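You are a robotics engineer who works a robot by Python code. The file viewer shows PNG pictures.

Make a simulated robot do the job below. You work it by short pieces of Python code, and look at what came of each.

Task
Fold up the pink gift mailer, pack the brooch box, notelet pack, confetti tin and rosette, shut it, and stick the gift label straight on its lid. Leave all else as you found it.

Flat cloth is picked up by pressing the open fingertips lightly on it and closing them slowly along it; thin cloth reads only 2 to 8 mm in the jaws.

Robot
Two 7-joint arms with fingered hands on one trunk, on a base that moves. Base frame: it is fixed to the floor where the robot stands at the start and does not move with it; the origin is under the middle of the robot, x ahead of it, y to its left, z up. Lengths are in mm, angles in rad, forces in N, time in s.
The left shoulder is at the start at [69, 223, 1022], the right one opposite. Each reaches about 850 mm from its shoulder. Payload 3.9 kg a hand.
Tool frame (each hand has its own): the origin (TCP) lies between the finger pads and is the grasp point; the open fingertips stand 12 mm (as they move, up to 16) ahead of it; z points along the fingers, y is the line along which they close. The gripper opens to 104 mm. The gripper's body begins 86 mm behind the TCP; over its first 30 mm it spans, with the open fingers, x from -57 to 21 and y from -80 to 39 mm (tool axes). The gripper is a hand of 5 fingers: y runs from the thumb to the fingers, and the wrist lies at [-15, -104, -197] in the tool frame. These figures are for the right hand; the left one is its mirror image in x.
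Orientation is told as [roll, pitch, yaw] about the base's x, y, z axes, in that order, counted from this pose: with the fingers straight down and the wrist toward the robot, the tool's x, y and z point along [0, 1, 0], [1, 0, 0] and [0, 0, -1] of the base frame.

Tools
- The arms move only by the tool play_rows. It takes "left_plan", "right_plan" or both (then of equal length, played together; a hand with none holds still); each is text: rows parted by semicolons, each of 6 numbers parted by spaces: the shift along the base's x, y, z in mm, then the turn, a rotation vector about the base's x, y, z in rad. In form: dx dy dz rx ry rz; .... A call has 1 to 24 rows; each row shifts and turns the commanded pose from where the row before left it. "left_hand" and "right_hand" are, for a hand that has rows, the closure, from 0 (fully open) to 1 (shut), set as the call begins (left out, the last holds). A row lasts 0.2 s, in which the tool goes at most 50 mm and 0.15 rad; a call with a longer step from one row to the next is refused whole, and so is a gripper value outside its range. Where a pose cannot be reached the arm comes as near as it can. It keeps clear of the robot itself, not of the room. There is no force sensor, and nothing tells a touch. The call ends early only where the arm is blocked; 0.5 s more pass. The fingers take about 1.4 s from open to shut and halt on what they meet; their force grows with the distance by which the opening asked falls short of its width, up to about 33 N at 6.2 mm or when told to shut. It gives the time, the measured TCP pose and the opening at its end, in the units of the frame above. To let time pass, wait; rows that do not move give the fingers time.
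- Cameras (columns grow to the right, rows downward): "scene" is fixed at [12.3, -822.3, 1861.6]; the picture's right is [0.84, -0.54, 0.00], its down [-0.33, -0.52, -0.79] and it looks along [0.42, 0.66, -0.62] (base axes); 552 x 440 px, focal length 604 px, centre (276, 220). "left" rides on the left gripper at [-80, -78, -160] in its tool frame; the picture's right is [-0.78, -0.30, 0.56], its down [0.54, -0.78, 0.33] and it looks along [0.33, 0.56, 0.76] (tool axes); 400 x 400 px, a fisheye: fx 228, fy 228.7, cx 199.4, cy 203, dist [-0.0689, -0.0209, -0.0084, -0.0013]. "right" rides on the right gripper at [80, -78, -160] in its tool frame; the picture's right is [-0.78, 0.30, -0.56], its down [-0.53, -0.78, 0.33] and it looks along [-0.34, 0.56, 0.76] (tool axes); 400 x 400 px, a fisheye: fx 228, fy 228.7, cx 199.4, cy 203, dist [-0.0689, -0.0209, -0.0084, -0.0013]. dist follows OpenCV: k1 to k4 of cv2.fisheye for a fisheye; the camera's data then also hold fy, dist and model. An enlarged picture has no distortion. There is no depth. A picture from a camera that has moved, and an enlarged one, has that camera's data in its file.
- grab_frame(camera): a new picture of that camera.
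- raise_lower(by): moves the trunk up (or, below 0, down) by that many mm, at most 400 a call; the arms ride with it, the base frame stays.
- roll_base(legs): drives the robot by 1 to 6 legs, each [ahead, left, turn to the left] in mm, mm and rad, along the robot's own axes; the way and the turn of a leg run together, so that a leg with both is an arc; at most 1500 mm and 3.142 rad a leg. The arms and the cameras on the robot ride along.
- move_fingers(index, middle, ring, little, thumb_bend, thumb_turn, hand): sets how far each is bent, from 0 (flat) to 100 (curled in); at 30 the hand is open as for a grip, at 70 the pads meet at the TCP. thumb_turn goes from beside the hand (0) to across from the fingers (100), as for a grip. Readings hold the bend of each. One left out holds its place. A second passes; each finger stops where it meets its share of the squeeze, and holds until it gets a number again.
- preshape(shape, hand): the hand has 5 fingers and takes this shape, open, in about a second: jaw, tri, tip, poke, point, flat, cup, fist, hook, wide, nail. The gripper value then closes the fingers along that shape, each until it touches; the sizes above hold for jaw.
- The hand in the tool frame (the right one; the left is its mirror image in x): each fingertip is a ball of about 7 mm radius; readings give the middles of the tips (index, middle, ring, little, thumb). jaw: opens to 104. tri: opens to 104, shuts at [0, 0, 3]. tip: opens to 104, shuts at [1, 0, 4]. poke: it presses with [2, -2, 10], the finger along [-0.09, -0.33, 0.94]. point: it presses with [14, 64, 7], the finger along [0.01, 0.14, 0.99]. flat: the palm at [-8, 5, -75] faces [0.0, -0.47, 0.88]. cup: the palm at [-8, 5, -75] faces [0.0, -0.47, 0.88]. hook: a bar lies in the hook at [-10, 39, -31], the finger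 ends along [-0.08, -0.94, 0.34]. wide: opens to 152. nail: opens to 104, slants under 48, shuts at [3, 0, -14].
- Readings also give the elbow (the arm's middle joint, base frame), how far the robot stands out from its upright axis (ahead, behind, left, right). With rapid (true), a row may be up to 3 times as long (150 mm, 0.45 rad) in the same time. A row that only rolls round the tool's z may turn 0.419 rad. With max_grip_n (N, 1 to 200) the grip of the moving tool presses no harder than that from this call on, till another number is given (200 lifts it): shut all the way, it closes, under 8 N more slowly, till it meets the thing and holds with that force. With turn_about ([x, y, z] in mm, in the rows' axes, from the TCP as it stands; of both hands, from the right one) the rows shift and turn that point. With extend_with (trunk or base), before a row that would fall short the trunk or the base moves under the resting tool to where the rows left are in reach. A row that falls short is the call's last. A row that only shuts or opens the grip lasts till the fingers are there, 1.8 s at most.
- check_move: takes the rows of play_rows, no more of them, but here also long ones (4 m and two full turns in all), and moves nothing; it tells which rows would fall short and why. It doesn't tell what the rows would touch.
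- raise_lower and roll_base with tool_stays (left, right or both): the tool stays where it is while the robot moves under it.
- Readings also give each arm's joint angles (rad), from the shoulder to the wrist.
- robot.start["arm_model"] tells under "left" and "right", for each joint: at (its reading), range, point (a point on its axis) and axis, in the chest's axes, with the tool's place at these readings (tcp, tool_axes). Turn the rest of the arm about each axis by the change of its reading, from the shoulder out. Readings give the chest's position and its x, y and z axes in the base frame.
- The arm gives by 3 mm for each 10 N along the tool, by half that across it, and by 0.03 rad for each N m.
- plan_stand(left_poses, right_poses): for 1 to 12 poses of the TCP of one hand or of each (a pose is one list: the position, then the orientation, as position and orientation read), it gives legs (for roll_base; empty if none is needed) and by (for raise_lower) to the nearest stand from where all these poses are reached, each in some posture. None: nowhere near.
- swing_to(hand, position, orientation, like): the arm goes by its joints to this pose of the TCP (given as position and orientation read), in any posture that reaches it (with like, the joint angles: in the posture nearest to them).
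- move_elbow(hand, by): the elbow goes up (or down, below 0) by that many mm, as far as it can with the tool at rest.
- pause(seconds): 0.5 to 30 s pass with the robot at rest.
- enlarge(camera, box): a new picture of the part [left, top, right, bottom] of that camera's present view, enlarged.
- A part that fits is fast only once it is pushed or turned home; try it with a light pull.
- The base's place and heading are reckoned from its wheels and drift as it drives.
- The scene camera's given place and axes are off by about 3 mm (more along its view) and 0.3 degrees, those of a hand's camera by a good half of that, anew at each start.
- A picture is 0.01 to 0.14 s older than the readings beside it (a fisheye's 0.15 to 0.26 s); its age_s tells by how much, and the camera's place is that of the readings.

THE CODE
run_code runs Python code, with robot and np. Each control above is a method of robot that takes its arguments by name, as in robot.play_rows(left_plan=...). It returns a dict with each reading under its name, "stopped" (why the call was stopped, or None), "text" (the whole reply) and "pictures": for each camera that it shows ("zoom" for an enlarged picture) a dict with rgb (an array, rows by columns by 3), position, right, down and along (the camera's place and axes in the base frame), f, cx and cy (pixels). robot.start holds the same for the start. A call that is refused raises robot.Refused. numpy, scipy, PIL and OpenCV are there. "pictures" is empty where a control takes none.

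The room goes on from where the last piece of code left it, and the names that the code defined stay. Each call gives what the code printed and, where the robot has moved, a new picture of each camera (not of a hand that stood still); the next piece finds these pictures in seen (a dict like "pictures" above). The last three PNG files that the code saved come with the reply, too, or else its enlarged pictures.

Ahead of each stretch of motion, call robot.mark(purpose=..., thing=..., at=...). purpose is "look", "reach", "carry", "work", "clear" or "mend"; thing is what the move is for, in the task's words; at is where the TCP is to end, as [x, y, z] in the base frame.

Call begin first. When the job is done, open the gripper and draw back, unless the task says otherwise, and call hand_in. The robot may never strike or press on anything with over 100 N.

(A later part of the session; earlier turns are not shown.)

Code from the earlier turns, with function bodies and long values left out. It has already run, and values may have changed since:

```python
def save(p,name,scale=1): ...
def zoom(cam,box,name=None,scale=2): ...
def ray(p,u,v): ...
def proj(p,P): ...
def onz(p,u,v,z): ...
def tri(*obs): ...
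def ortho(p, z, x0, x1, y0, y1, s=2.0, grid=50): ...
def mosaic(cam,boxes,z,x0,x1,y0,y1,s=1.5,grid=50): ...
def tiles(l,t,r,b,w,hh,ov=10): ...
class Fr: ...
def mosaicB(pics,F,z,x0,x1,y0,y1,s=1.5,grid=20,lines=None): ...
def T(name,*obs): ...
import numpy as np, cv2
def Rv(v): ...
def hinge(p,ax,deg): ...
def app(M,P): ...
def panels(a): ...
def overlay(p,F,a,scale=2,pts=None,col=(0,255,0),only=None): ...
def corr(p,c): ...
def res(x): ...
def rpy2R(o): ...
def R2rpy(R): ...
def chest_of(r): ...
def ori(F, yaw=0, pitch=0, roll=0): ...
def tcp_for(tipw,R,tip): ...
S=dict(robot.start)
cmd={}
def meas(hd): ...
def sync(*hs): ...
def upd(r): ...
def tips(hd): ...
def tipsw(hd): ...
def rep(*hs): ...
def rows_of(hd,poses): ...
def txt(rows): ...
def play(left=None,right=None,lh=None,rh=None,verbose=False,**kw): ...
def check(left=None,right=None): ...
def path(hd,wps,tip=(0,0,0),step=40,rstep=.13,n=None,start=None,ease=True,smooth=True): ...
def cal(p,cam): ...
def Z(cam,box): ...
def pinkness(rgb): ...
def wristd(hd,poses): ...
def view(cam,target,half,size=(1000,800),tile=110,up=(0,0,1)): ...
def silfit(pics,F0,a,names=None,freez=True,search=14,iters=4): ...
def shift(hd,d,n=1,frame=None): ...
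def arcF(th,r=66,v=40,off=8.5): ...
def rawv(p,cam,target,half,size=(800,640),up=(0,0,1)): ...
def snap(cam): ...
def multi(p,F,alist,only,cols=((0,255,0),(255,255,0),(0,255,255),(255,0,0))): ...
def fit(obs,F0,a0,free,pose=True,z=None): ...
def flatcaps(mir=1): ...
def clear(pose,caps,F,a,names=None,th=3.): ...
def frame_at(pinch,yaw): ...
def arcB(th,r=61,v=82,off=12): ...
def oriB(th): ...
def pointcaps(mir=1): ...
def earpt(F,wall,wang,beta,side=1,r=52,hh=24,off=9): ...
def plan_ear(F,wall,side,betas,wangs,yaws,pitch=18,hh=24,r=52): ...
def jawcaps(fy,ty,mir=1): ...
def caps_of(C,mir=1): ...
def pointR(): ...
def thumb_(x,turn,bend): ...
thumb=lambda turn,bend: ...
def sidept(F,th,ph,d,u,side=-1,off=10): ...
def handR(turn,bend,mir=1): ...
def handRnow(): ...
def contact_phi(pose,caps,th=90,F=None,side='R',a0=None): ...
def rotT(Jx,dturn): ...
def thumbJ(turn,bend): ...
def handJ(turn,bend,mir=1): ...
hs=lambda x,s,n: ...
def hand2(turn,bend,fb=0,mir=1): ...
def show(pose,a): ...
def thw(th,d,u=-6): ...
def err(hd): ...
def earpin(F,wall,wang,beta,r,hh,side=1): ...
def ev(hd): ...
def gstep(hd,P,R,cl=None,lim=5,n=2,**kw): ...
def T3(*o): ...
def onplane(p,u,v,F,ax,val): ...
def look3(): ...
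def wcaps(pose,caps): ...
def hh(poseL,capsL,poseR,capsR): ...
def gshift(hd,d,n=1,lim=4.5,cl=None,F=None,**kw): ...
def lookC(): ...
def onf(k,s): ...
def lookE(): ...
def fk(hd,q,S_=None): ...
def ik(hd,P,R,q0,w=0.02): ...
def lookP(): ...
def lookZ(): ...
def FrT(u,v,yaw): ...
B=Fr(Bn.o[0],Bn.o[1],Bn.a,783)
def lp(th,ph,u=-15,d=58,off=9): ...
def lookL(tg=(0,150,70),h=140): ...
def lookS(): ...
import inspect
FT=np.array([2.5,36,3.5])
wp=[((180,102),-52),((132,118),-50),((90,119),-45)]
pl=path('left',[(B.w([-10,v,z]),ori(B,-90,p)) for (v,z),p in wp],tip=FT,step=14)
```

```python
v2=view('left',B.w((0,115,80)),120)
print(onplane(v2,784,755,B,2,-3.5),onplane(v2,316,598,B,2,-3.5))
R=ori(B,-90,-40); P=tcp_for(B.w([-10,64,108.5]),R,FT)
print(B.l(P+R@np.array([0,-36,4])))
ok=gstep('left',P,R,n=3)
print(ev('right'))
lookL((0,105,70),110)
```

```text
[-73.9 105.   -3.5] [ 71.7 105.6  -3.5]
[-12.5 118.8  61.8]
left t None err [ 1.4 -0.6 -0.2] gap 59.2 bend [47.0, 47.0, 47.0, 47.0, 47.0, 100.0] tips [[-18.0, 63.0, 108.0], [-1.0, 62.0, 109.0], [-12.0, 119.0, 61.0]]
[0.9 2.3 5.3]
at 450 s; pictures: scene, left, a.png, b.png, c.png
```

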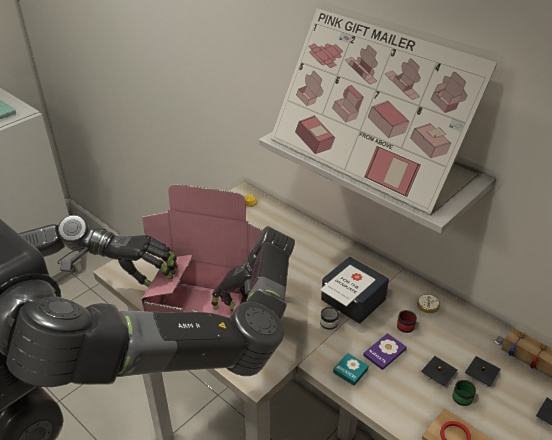

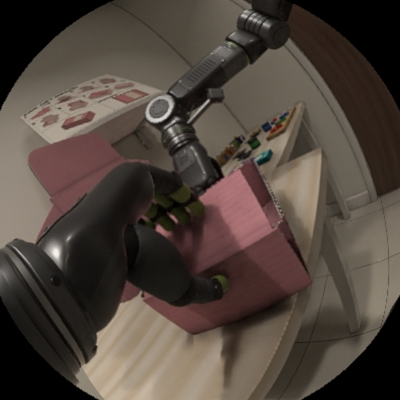

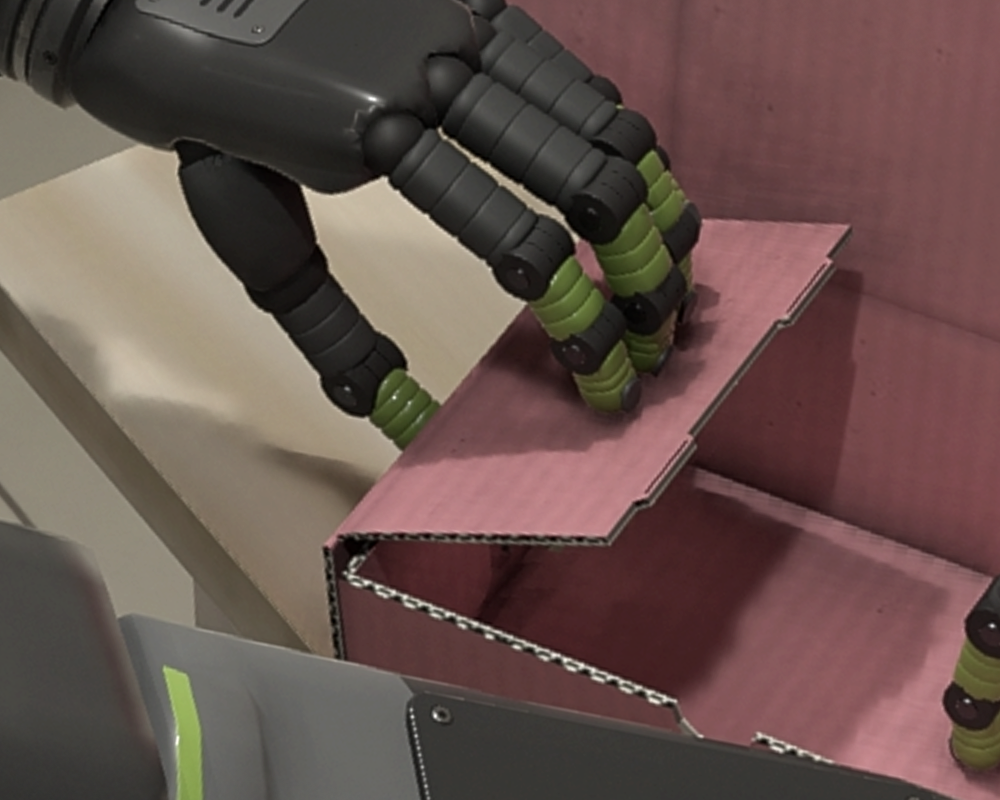

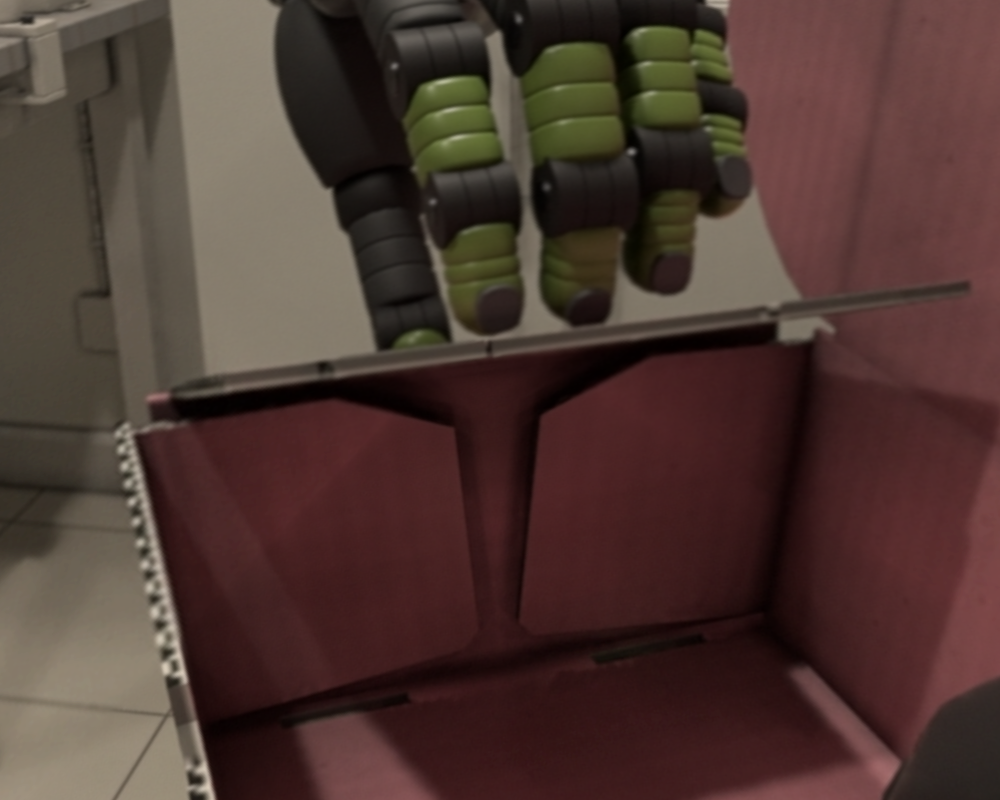

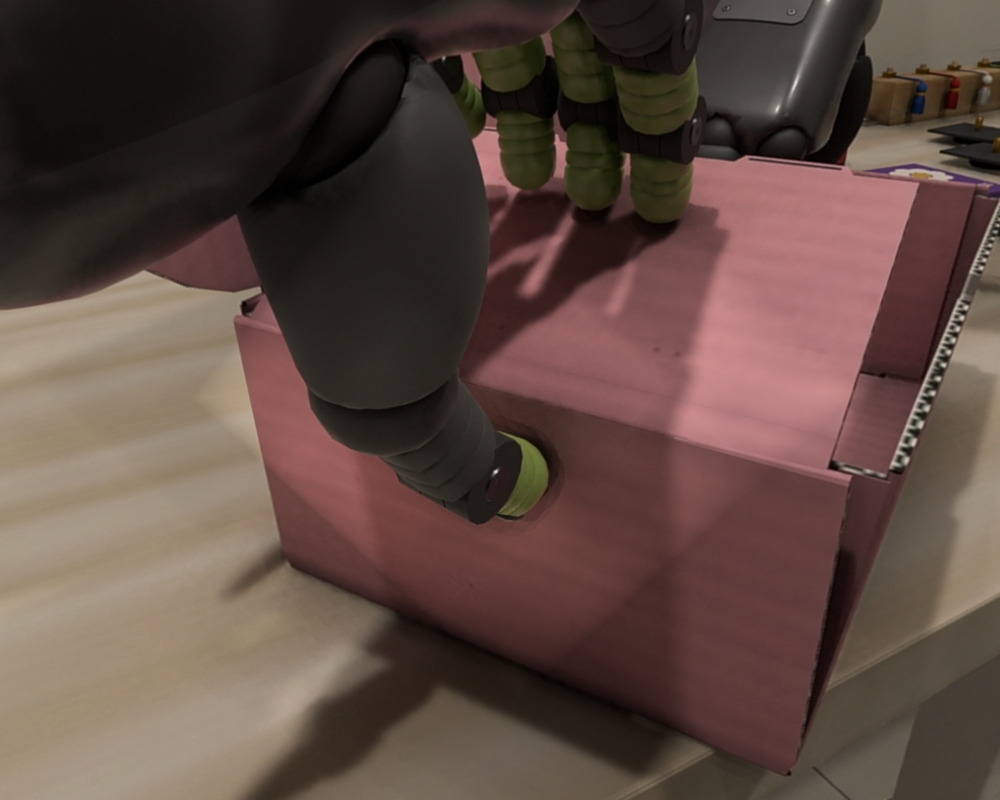

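```python
v1=view('scene',B.w((0,105,70)),130);v3=view('right',B.w((0,105,70)),110);v2=view('left',B.w((0,105,70)),110)
print('outer front top',T3((v1,328,546),(v2,851,477),(v3,148,398)))
print('front wall end top',T3((v1,349,575),(v2,895,471),(v3,122,428)))
print('inner tip front',T3((v1,608,540),(v2,918,183),(v3,176,388)))
print('inner tip rear',T3((v1,850,226),(v3,968,285)))
print('outer rear top',onplane(v2,236,318,B,0,71.5))
print('bottom',onplane(v2,790,772,B,2,-3.),onplane(v2,289,565,B,2,-3.))
lookS()
```

```text
outer front top (array([-74.7, 111.9,  78. ]), array([0.6, 0.2, 0.6]))
front wall end top (array([-80.5, 102.7,  76.4]), array([0. , 0.2, 0.1]))
inner tip front (array([-70.3,  35.7, 111.9]), array([0.9, 3.3, 3.9]))
inner tip rear (array([ 64.4,  37.2, 111.2]), array([0.7, 0.7]))
outer rear top [ 71.5 112.7  77. ]
bottom [-73.9 103.6  -3. ] [ 71.7 106.1  -3. ]
at 450 s; pictures: c.png
```

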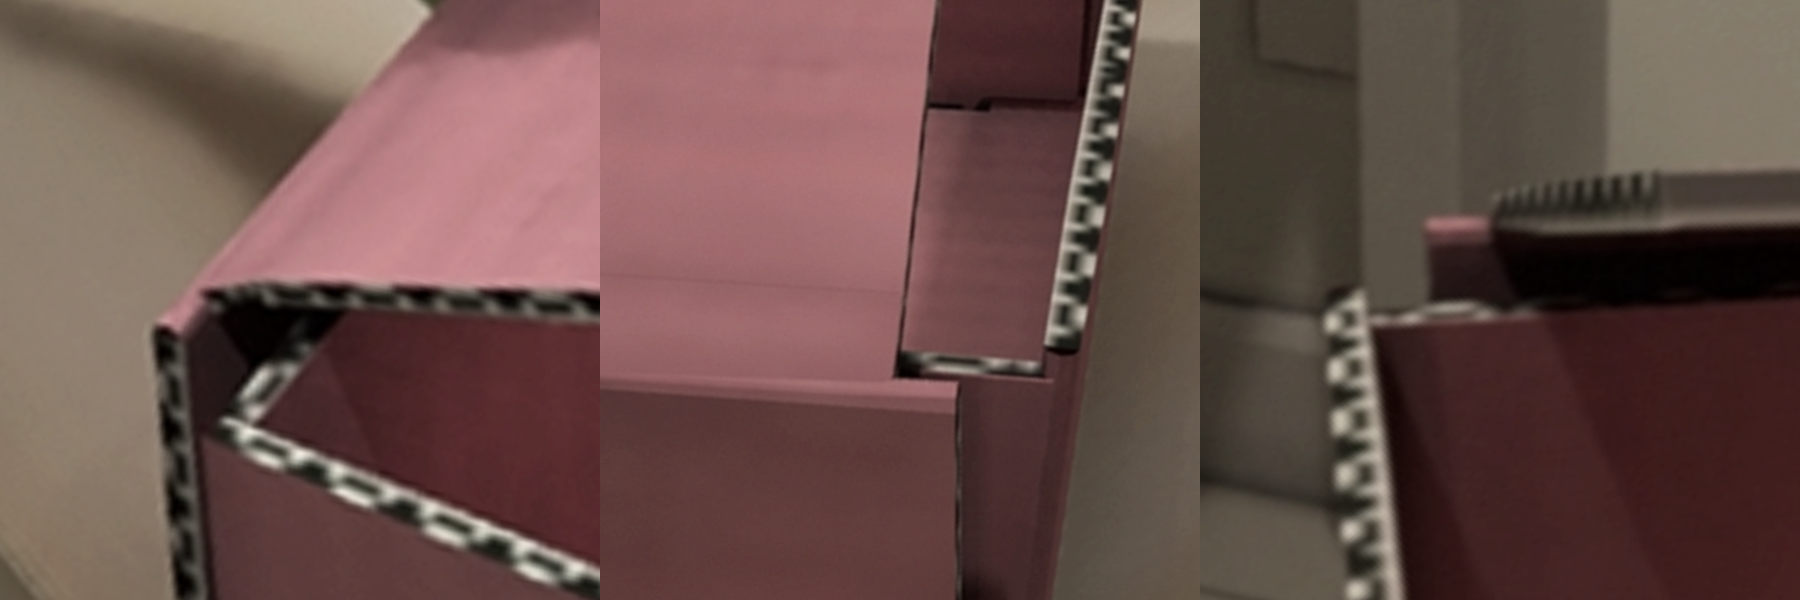

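```python
wp=[((60.5,107),-39),((48.5,85),-20),((44.5,60),-9)]
pl=path('left',[(B.w([-10,v,z]),ori(B,-90,p)) for (v,z),p in wp],tip=FT,step=10,rstep=0.09)
for P,R in pl: print(B.l(P+R@FT).round(0),B.l(P+R@np.array([0,-36,4])).round(1))
t=check(left=pl); print(t['text'][:80] if isinstance(t,dict) else t)
r=play(left=pl)
print(ev('left'),ev('right')); print(B.l(tipsw('left')).round(0), S['left_bend'])
lookL((0,95,60),110)
```

```text
[-10.  60. 107.] [-12.5 116.   61.3]
[-10.  56. 102.] [-12.5 115.3  61.6]
[-10.  53.  97.] [-12.5 115.4  61.5]
[-10.  50.  91.] [-12.5 115.7  60.8]
[-10.  48.  84.] [-12.5 116.   59.4]
[-10.  46.  75.] [-12.5 115.7  55.9]
[-10.  45.  65.] [-12.5 115.6  51. ]
[-10.  44.  60.] [-12.5 115.5  48.2]
every row is in reach
left fingertips at the last pose, as now bent (base frame): [[362.0, 152.0, 842.0], [375.0, 163.0, 842.0], [387.0, 175.0, 846.0], [398.0, 185.0, 859.0], [317.0, 209.0, 832.0]]
every row is in reach
left fingertips at the last pose, as now bent (base frame)
[ 1.9  0.  -0.7] [2.1 2.1 5.1]
[[-17.  44.  59.]
 [ -0.  43.  59.]
 [ 18.  42.  62.]
 [ 31.  43.  75.]
 [-11. 116.  48.]] [47.0, 47.0, 47.0, 47.0, 47.0, 100.0]
at 452 s; pictures: scene, left, a.png, b.png, c.png
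```

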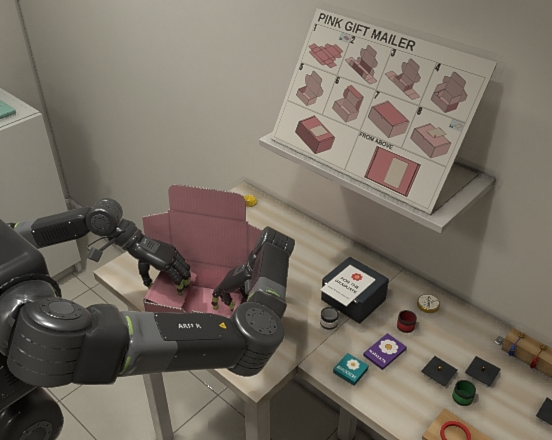

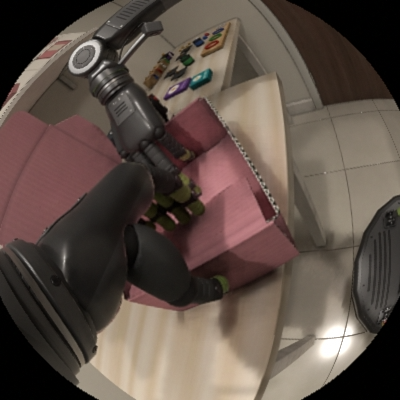

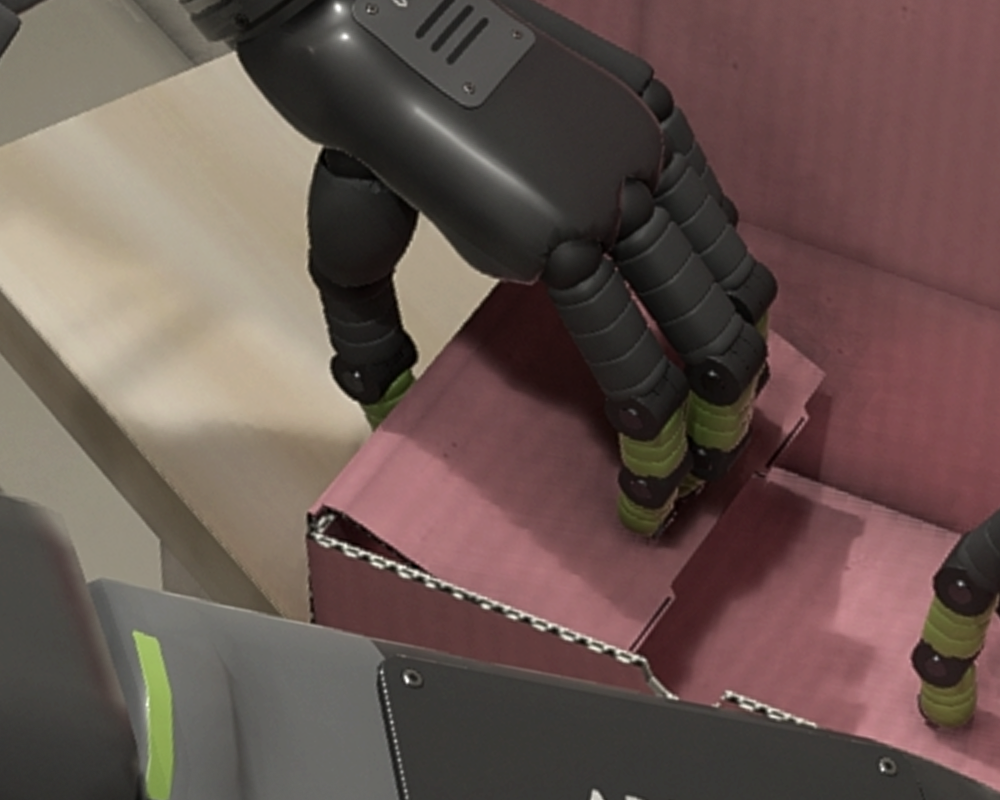

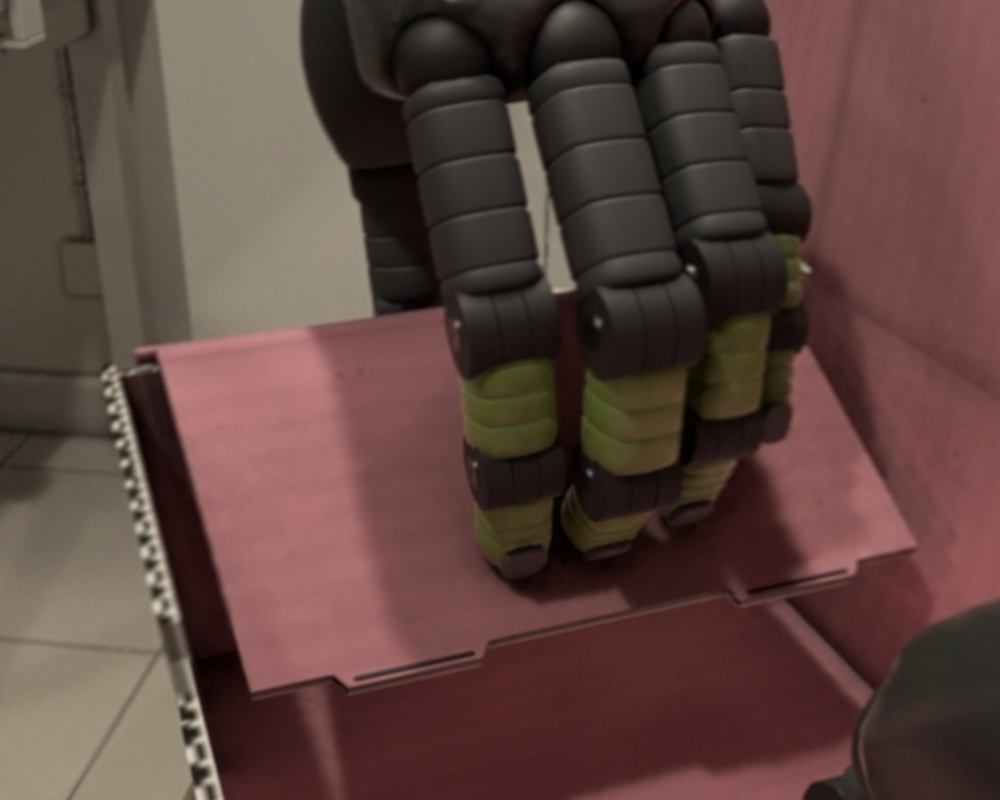

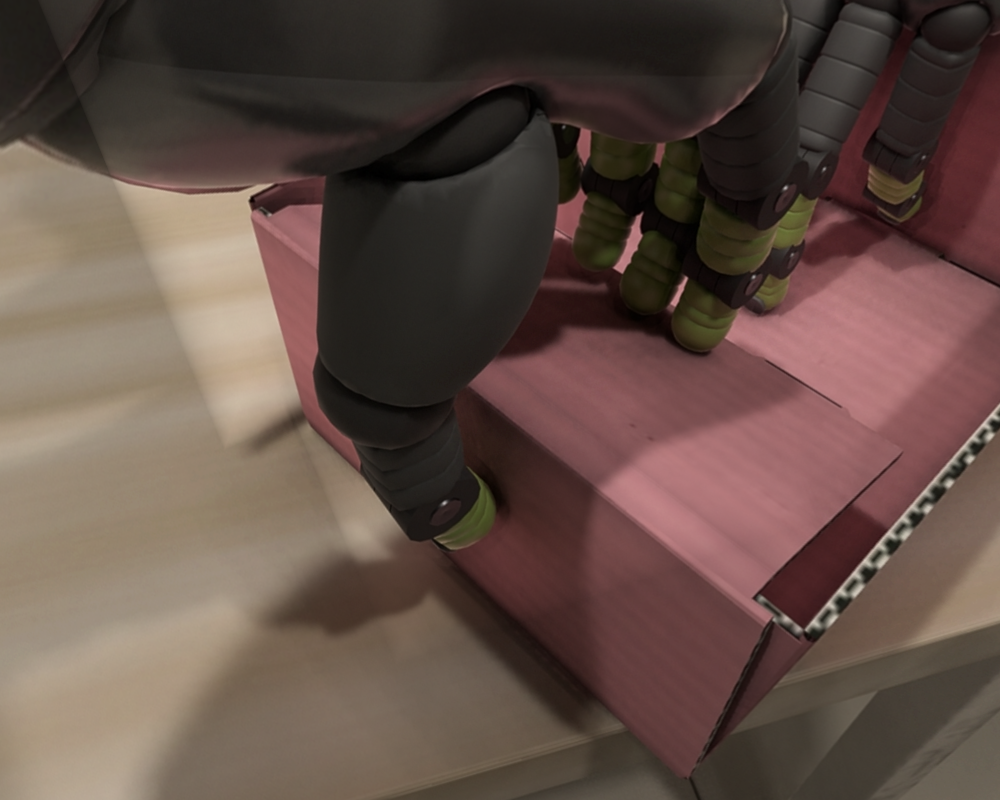

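```python
for v,z,p,c in [(83.5,51,-6,0.48),(87,45,-3,0.54),(91.2,39,-1,0.62),(95.3,35,0,0.70)]:
    if not gstep('left',B.w([-12.5,v,z]),ori(B,-90,p),c,lim=4.5,n=2): break
print(ev('right'))
lookL((0,95,45),110)
```

```text
left t None err [ 1.6 -0.   0.9] gap 50.6 bend [50.0, 49.0, 53.0, 53.0, 51.0, 100.0] tips [[-17.0, 50.0, 51.0], [-0.0, 49.0, 52.0], [-11.0, 114.0, 46.0]]
left t None err [ 1.4 -0.4  0.2] gap 44.6 bend [53.0, 53.0, 56.0, 56.0, 53.0, 100.0] tips [[-18.0, 57.0, 43.0], [0.0, 56.0, 43.0], [-12.0, 114.0, 41.0]]
left t None err [ 0.6 -0.9 -0.1] gap 35.6 bend [57.0, 56.0, 57.0, 59.0, 57.0, 100.0] tips [[-18.0, 66.0, 35.0], [-1.0, 65.0, 36.0], [-13.0, 113.0, 35.0]]
left t None err [ 1.   0.3 -0.2] gap 28.5 bend [62.0, 61.0, 62.0, 61.0, 59.0, 100.0] tips [[-17.0, 77.0, 32.0], [-0.0, 77.0, 31.0], [-12.0, 112.0, 33.0]]
[2.4 2.  5.2]
at 457 s; pictures: scene, left, a.png, b.png, c.png
```

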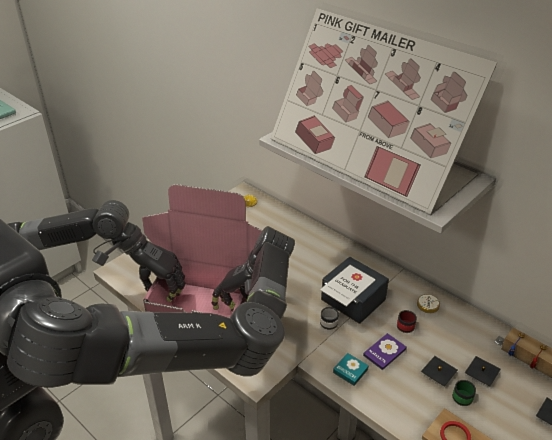

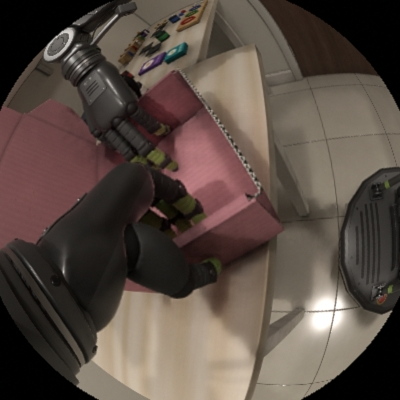

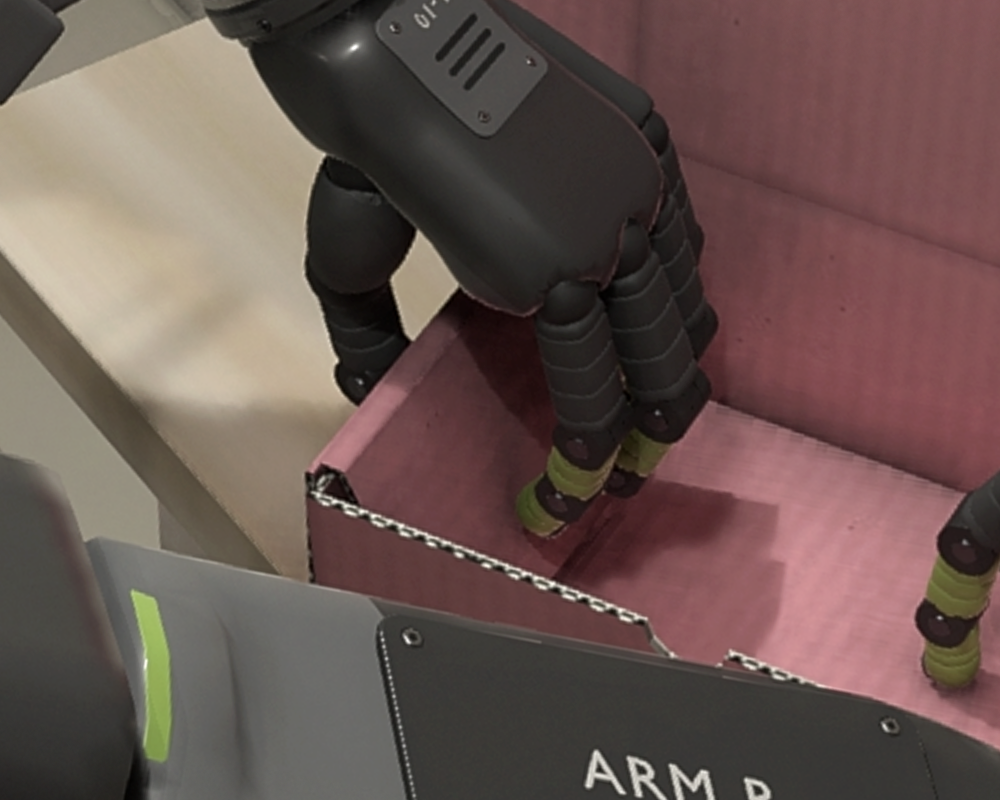

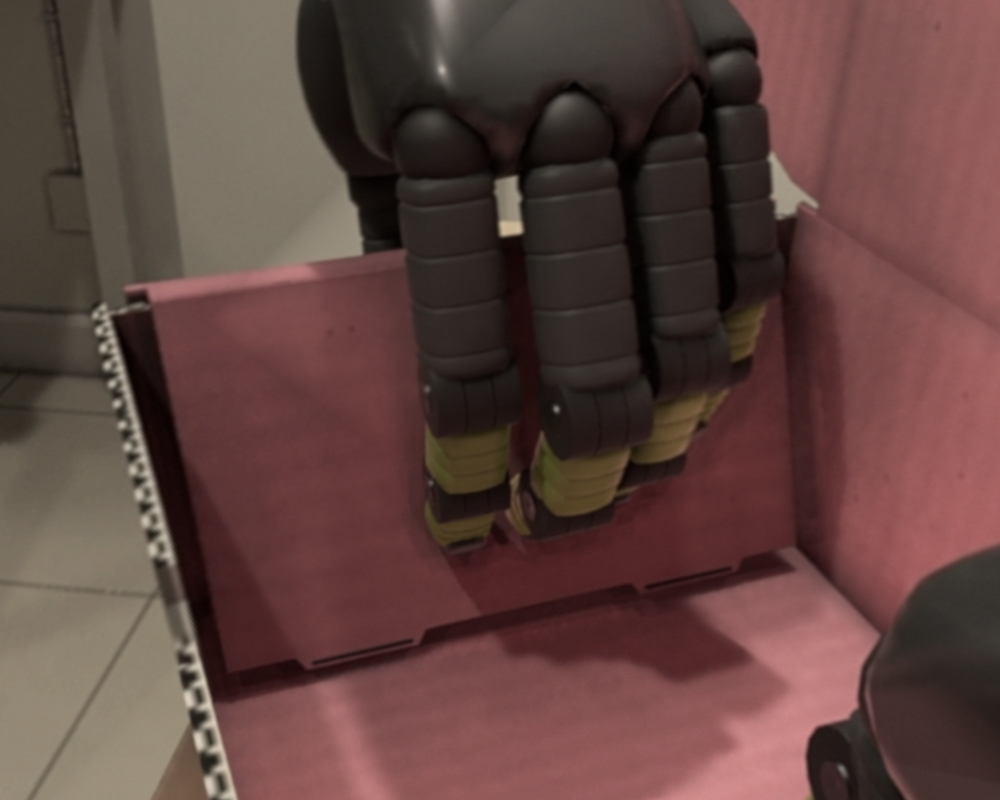

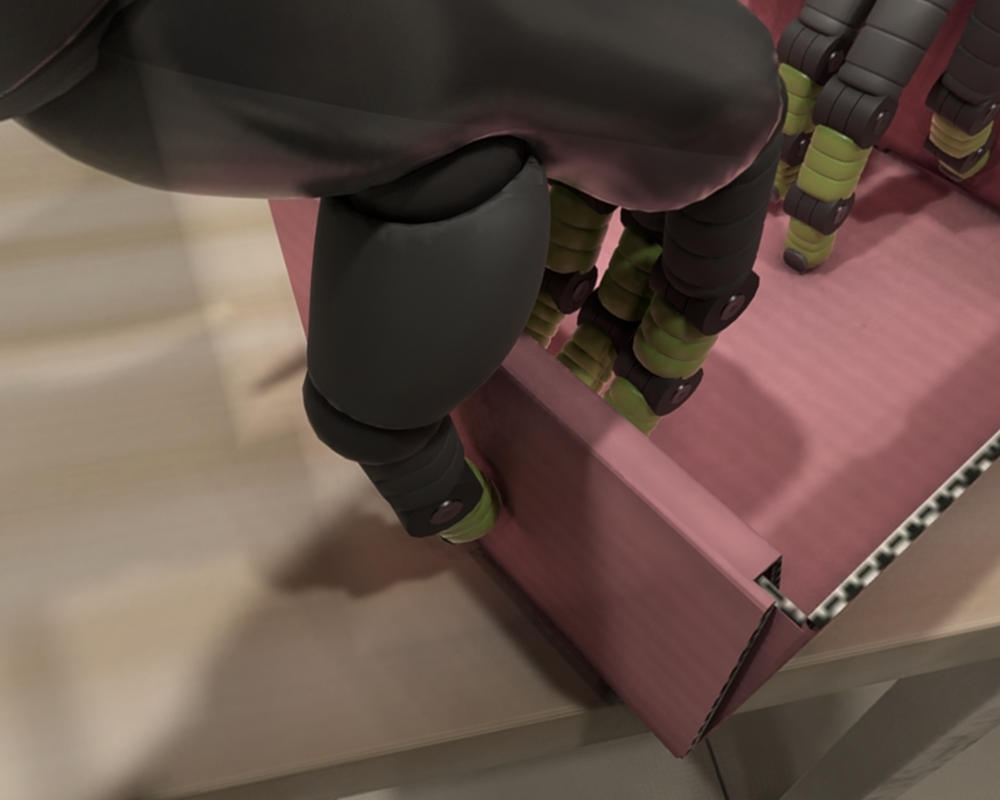

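```python
ok=gstep('left',B.w([-12.5,99.5,31]),ori(B,-90,0),0.80,lim=4.5,n=2)
if ok: ok=gstep('left',B.w([-12.5,102.5,27]),ori(B,-90,1),0.92,lim=4.5,n=3)
print(ev('right'))
def lookT():
    z1=view('scene',B.w([-70,102,80]),24,size=(600,600)); z2=view('left',B.w([-70,102,80]),20,size=(600,600)); z3=view('right',B.w([-70,102,76]),20,size=(600,600))
    save(np.hstack([z1['rgb'],z2['rgb'],z3['rgb']]),'c.png')
    v3=view('right',B.w([0,98,25]),95); save(v3['rgb'],'b.png')
    v1=view('scene',B.w([0,98,40]),110); save(v1['rgb'],'a.png'); return v1,v3
lookT()
```

```text
left t None err [-0.3 -1.3  1.8] gap 23.1 bend [64.0, 63.0, 64.0, 64.0, 62.0, 100.0] tips [[-19.0, 82.0, 30.0], [-2.0, 81.0, 30.0], [-14.0, 113.0, 31.0]]
left t None err [ 1.8 -2.2  4.9] gap 19.6 bend [65.0, 64.0, 65.0, 67.0, 63.0, 100.0] tips [[-18.0, 85.0, 29.0], [-1.0, 84.0, 29.0], [-12.0, 114.0, 30.0]]
[2.1 1.9 5.3]
at 459 s; pictures: scene, left, c.png, b.png, a.png
```

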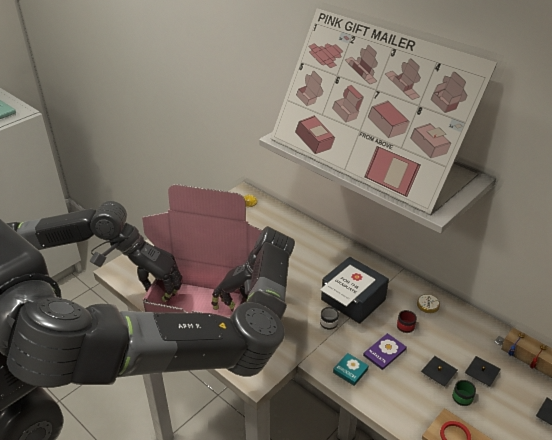

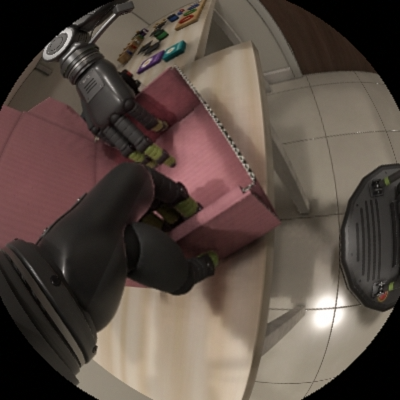

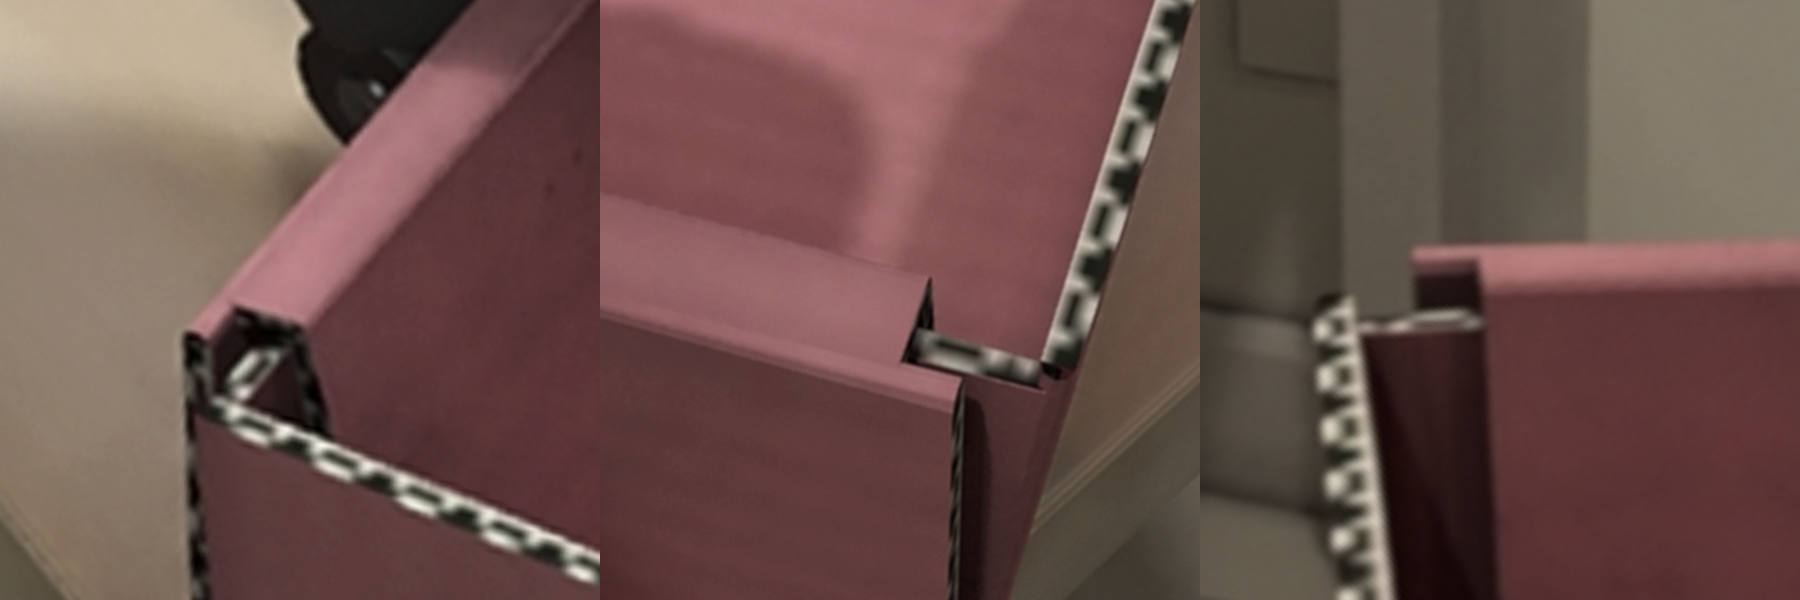

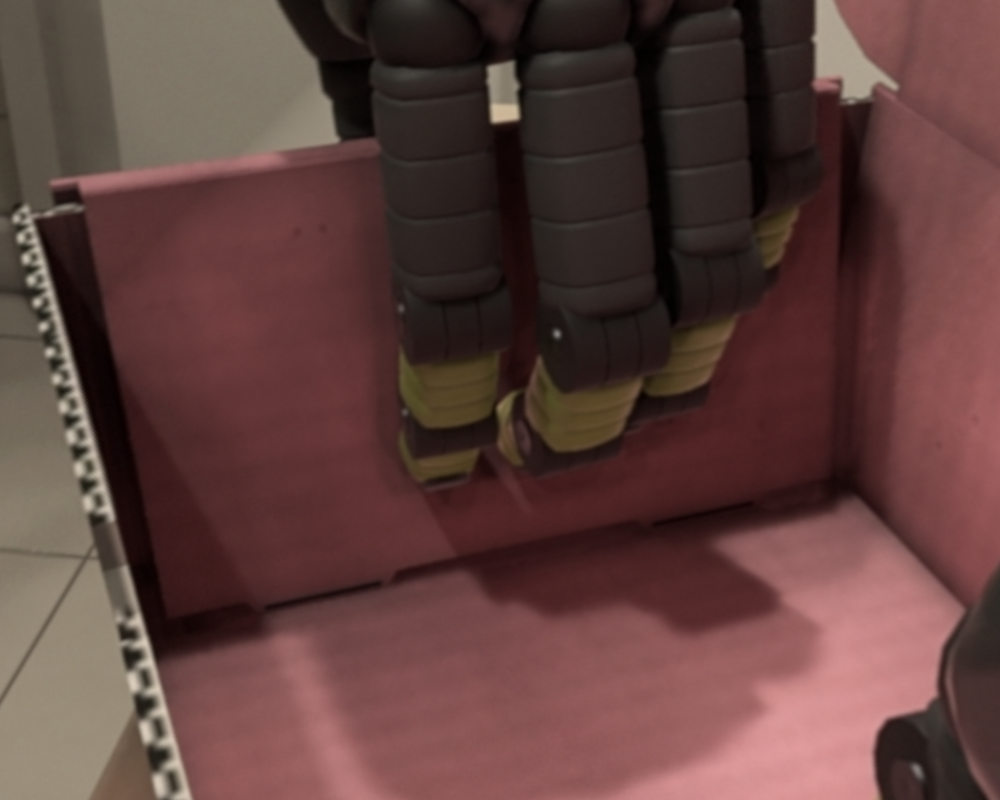

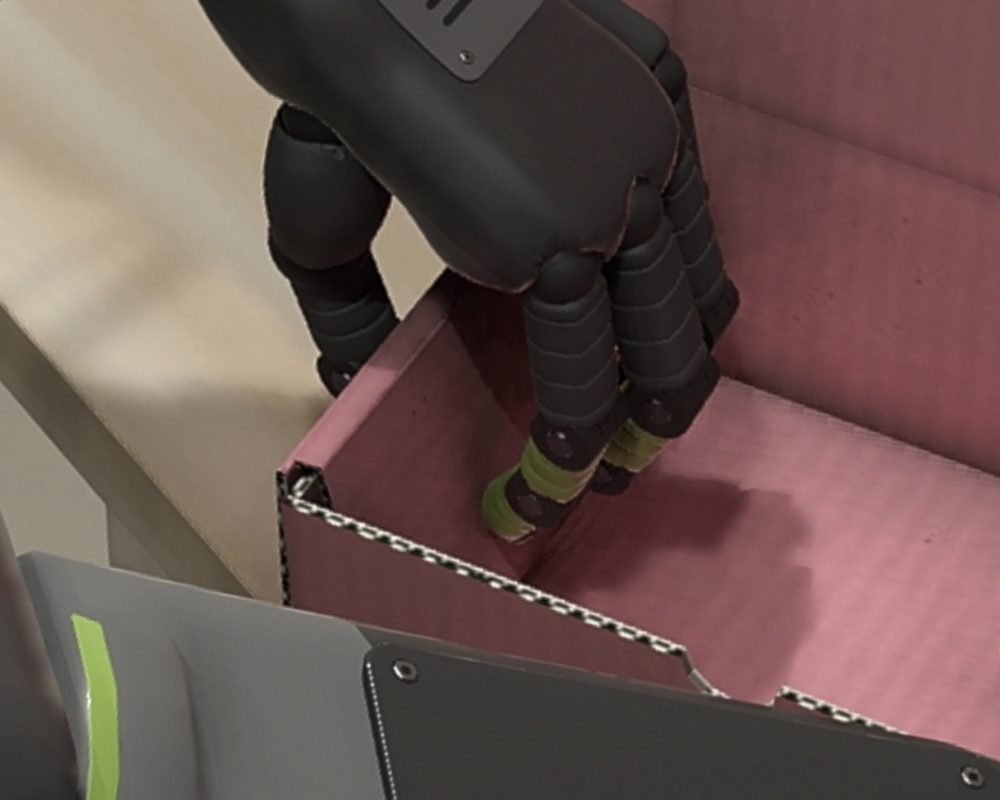

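```python
ok=gstep('left',B.w([-12.5,102,31]),ori(B,-90,1),1.0,lim=4.5,n=4,max_grip_n=200)
print(ev('right'))
lookT()
```

```text
left t None err [-2.   0.7 -1.9] gap 13.3 bend [70.0, 69.0, 68.0, 68.0, 65.0, 100.0] tips [[-17.0, 94.0, 27.0], [-3.0, 92.0, 27.0], [-13.0, 112.0, 29.0]]
[2.5 0.1 4.9]
at 460 s; pictures: scene, left, c.png, b.png, a.png
```

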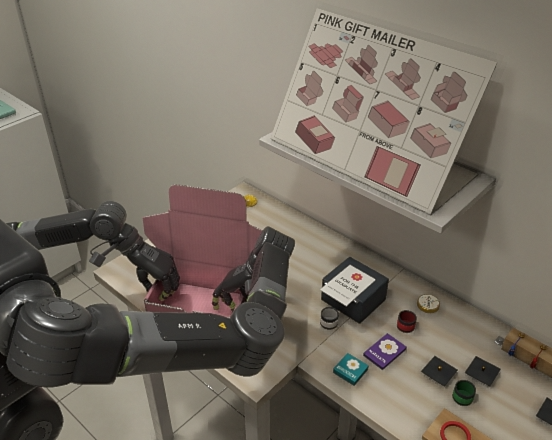

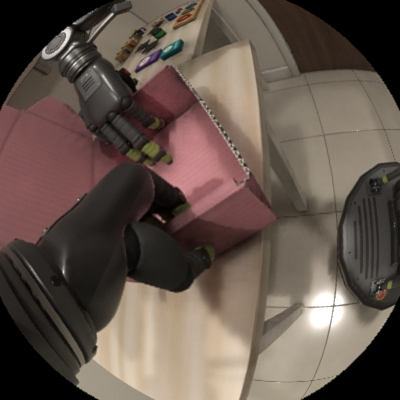

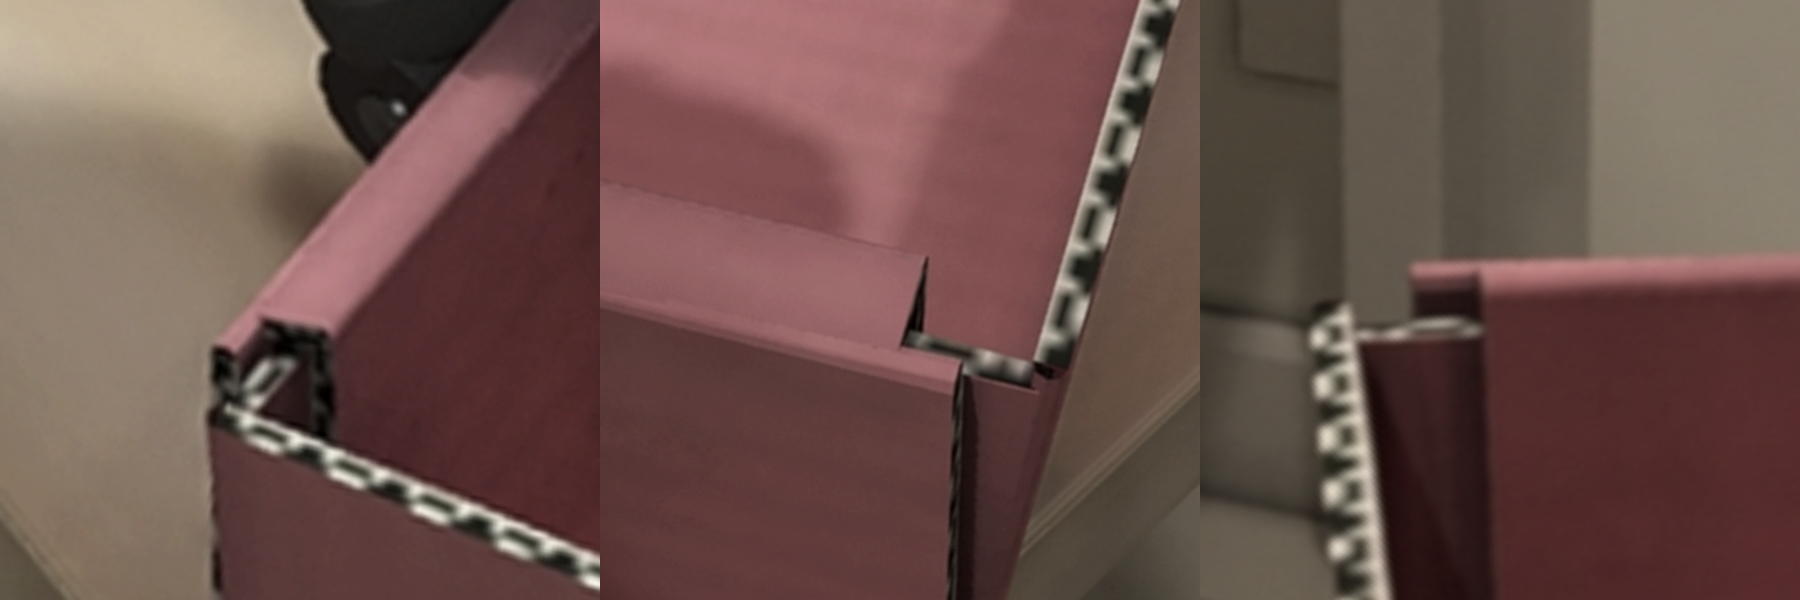

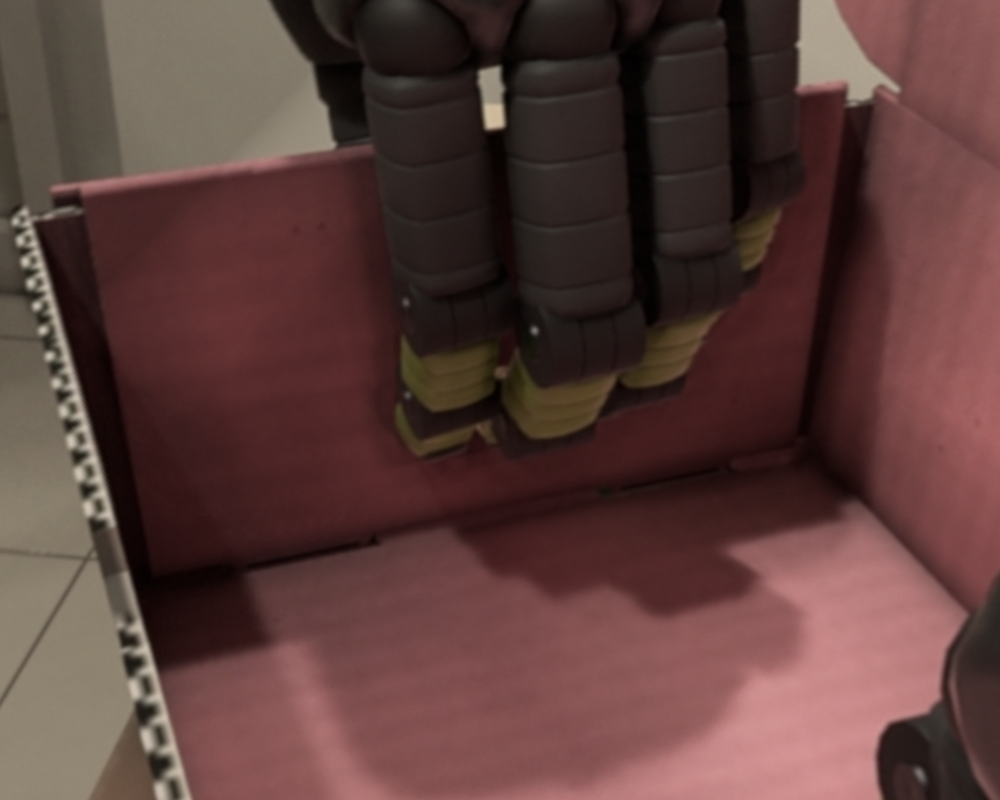

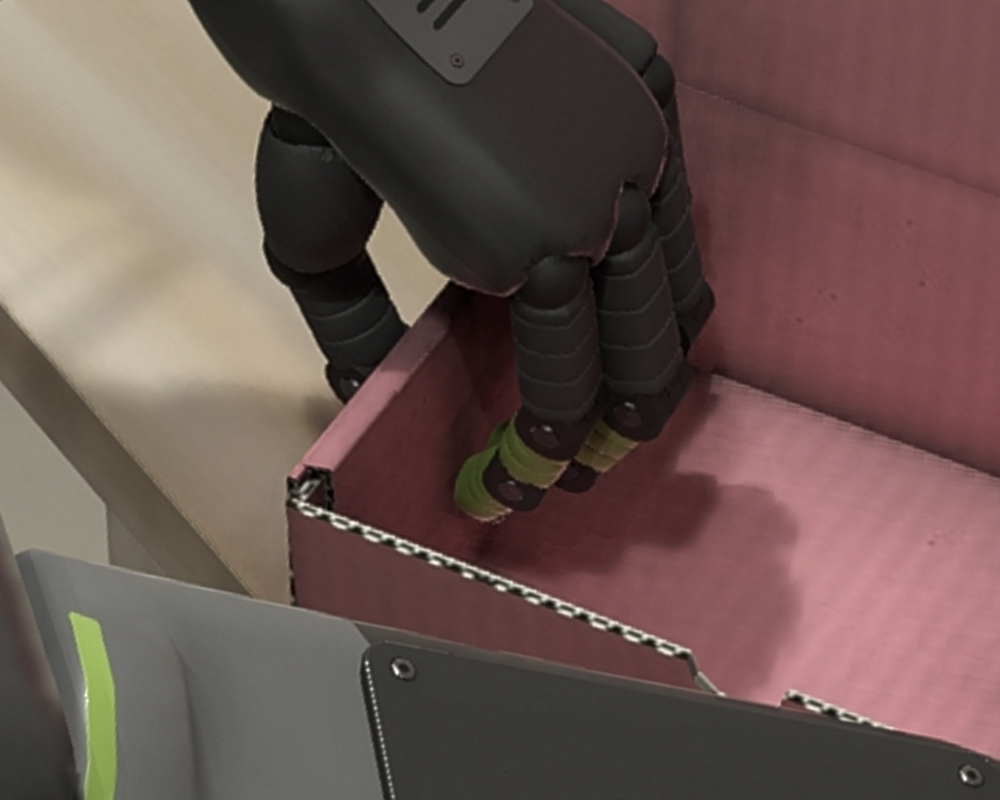

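```python
z0=view('right',B.w([0,100,0]),70,size=(1200,450))
robot.mark(purpose='clear',thing='gift mailer: left side wall',at=[float(x) for x in cmd['left'][0]])
ok=gstep('left',B.w([-12.5,102,31]),ori(B,-90,0),0.68,lim=4.5,n=3)
z1=view('right',B.w([0,100,0]),70,size=(1200,450))
lookT(); save(np.vstack([z0['rgb'],z1['rgb']]),'c.png')
```

```text
left t None err [-0.3 -1.9  0.2] gap 33.4 bend [58.0, 58.0, 57.0, 57.0, 57.0, 100.0] tips [[-20.0, 77.0, 28.0], [-3.0, 77.0, 28.0], [-14.0, 125.0, 29.0]]
at 462 s; pictures: scene, left, b.png, a.png, c.png
```

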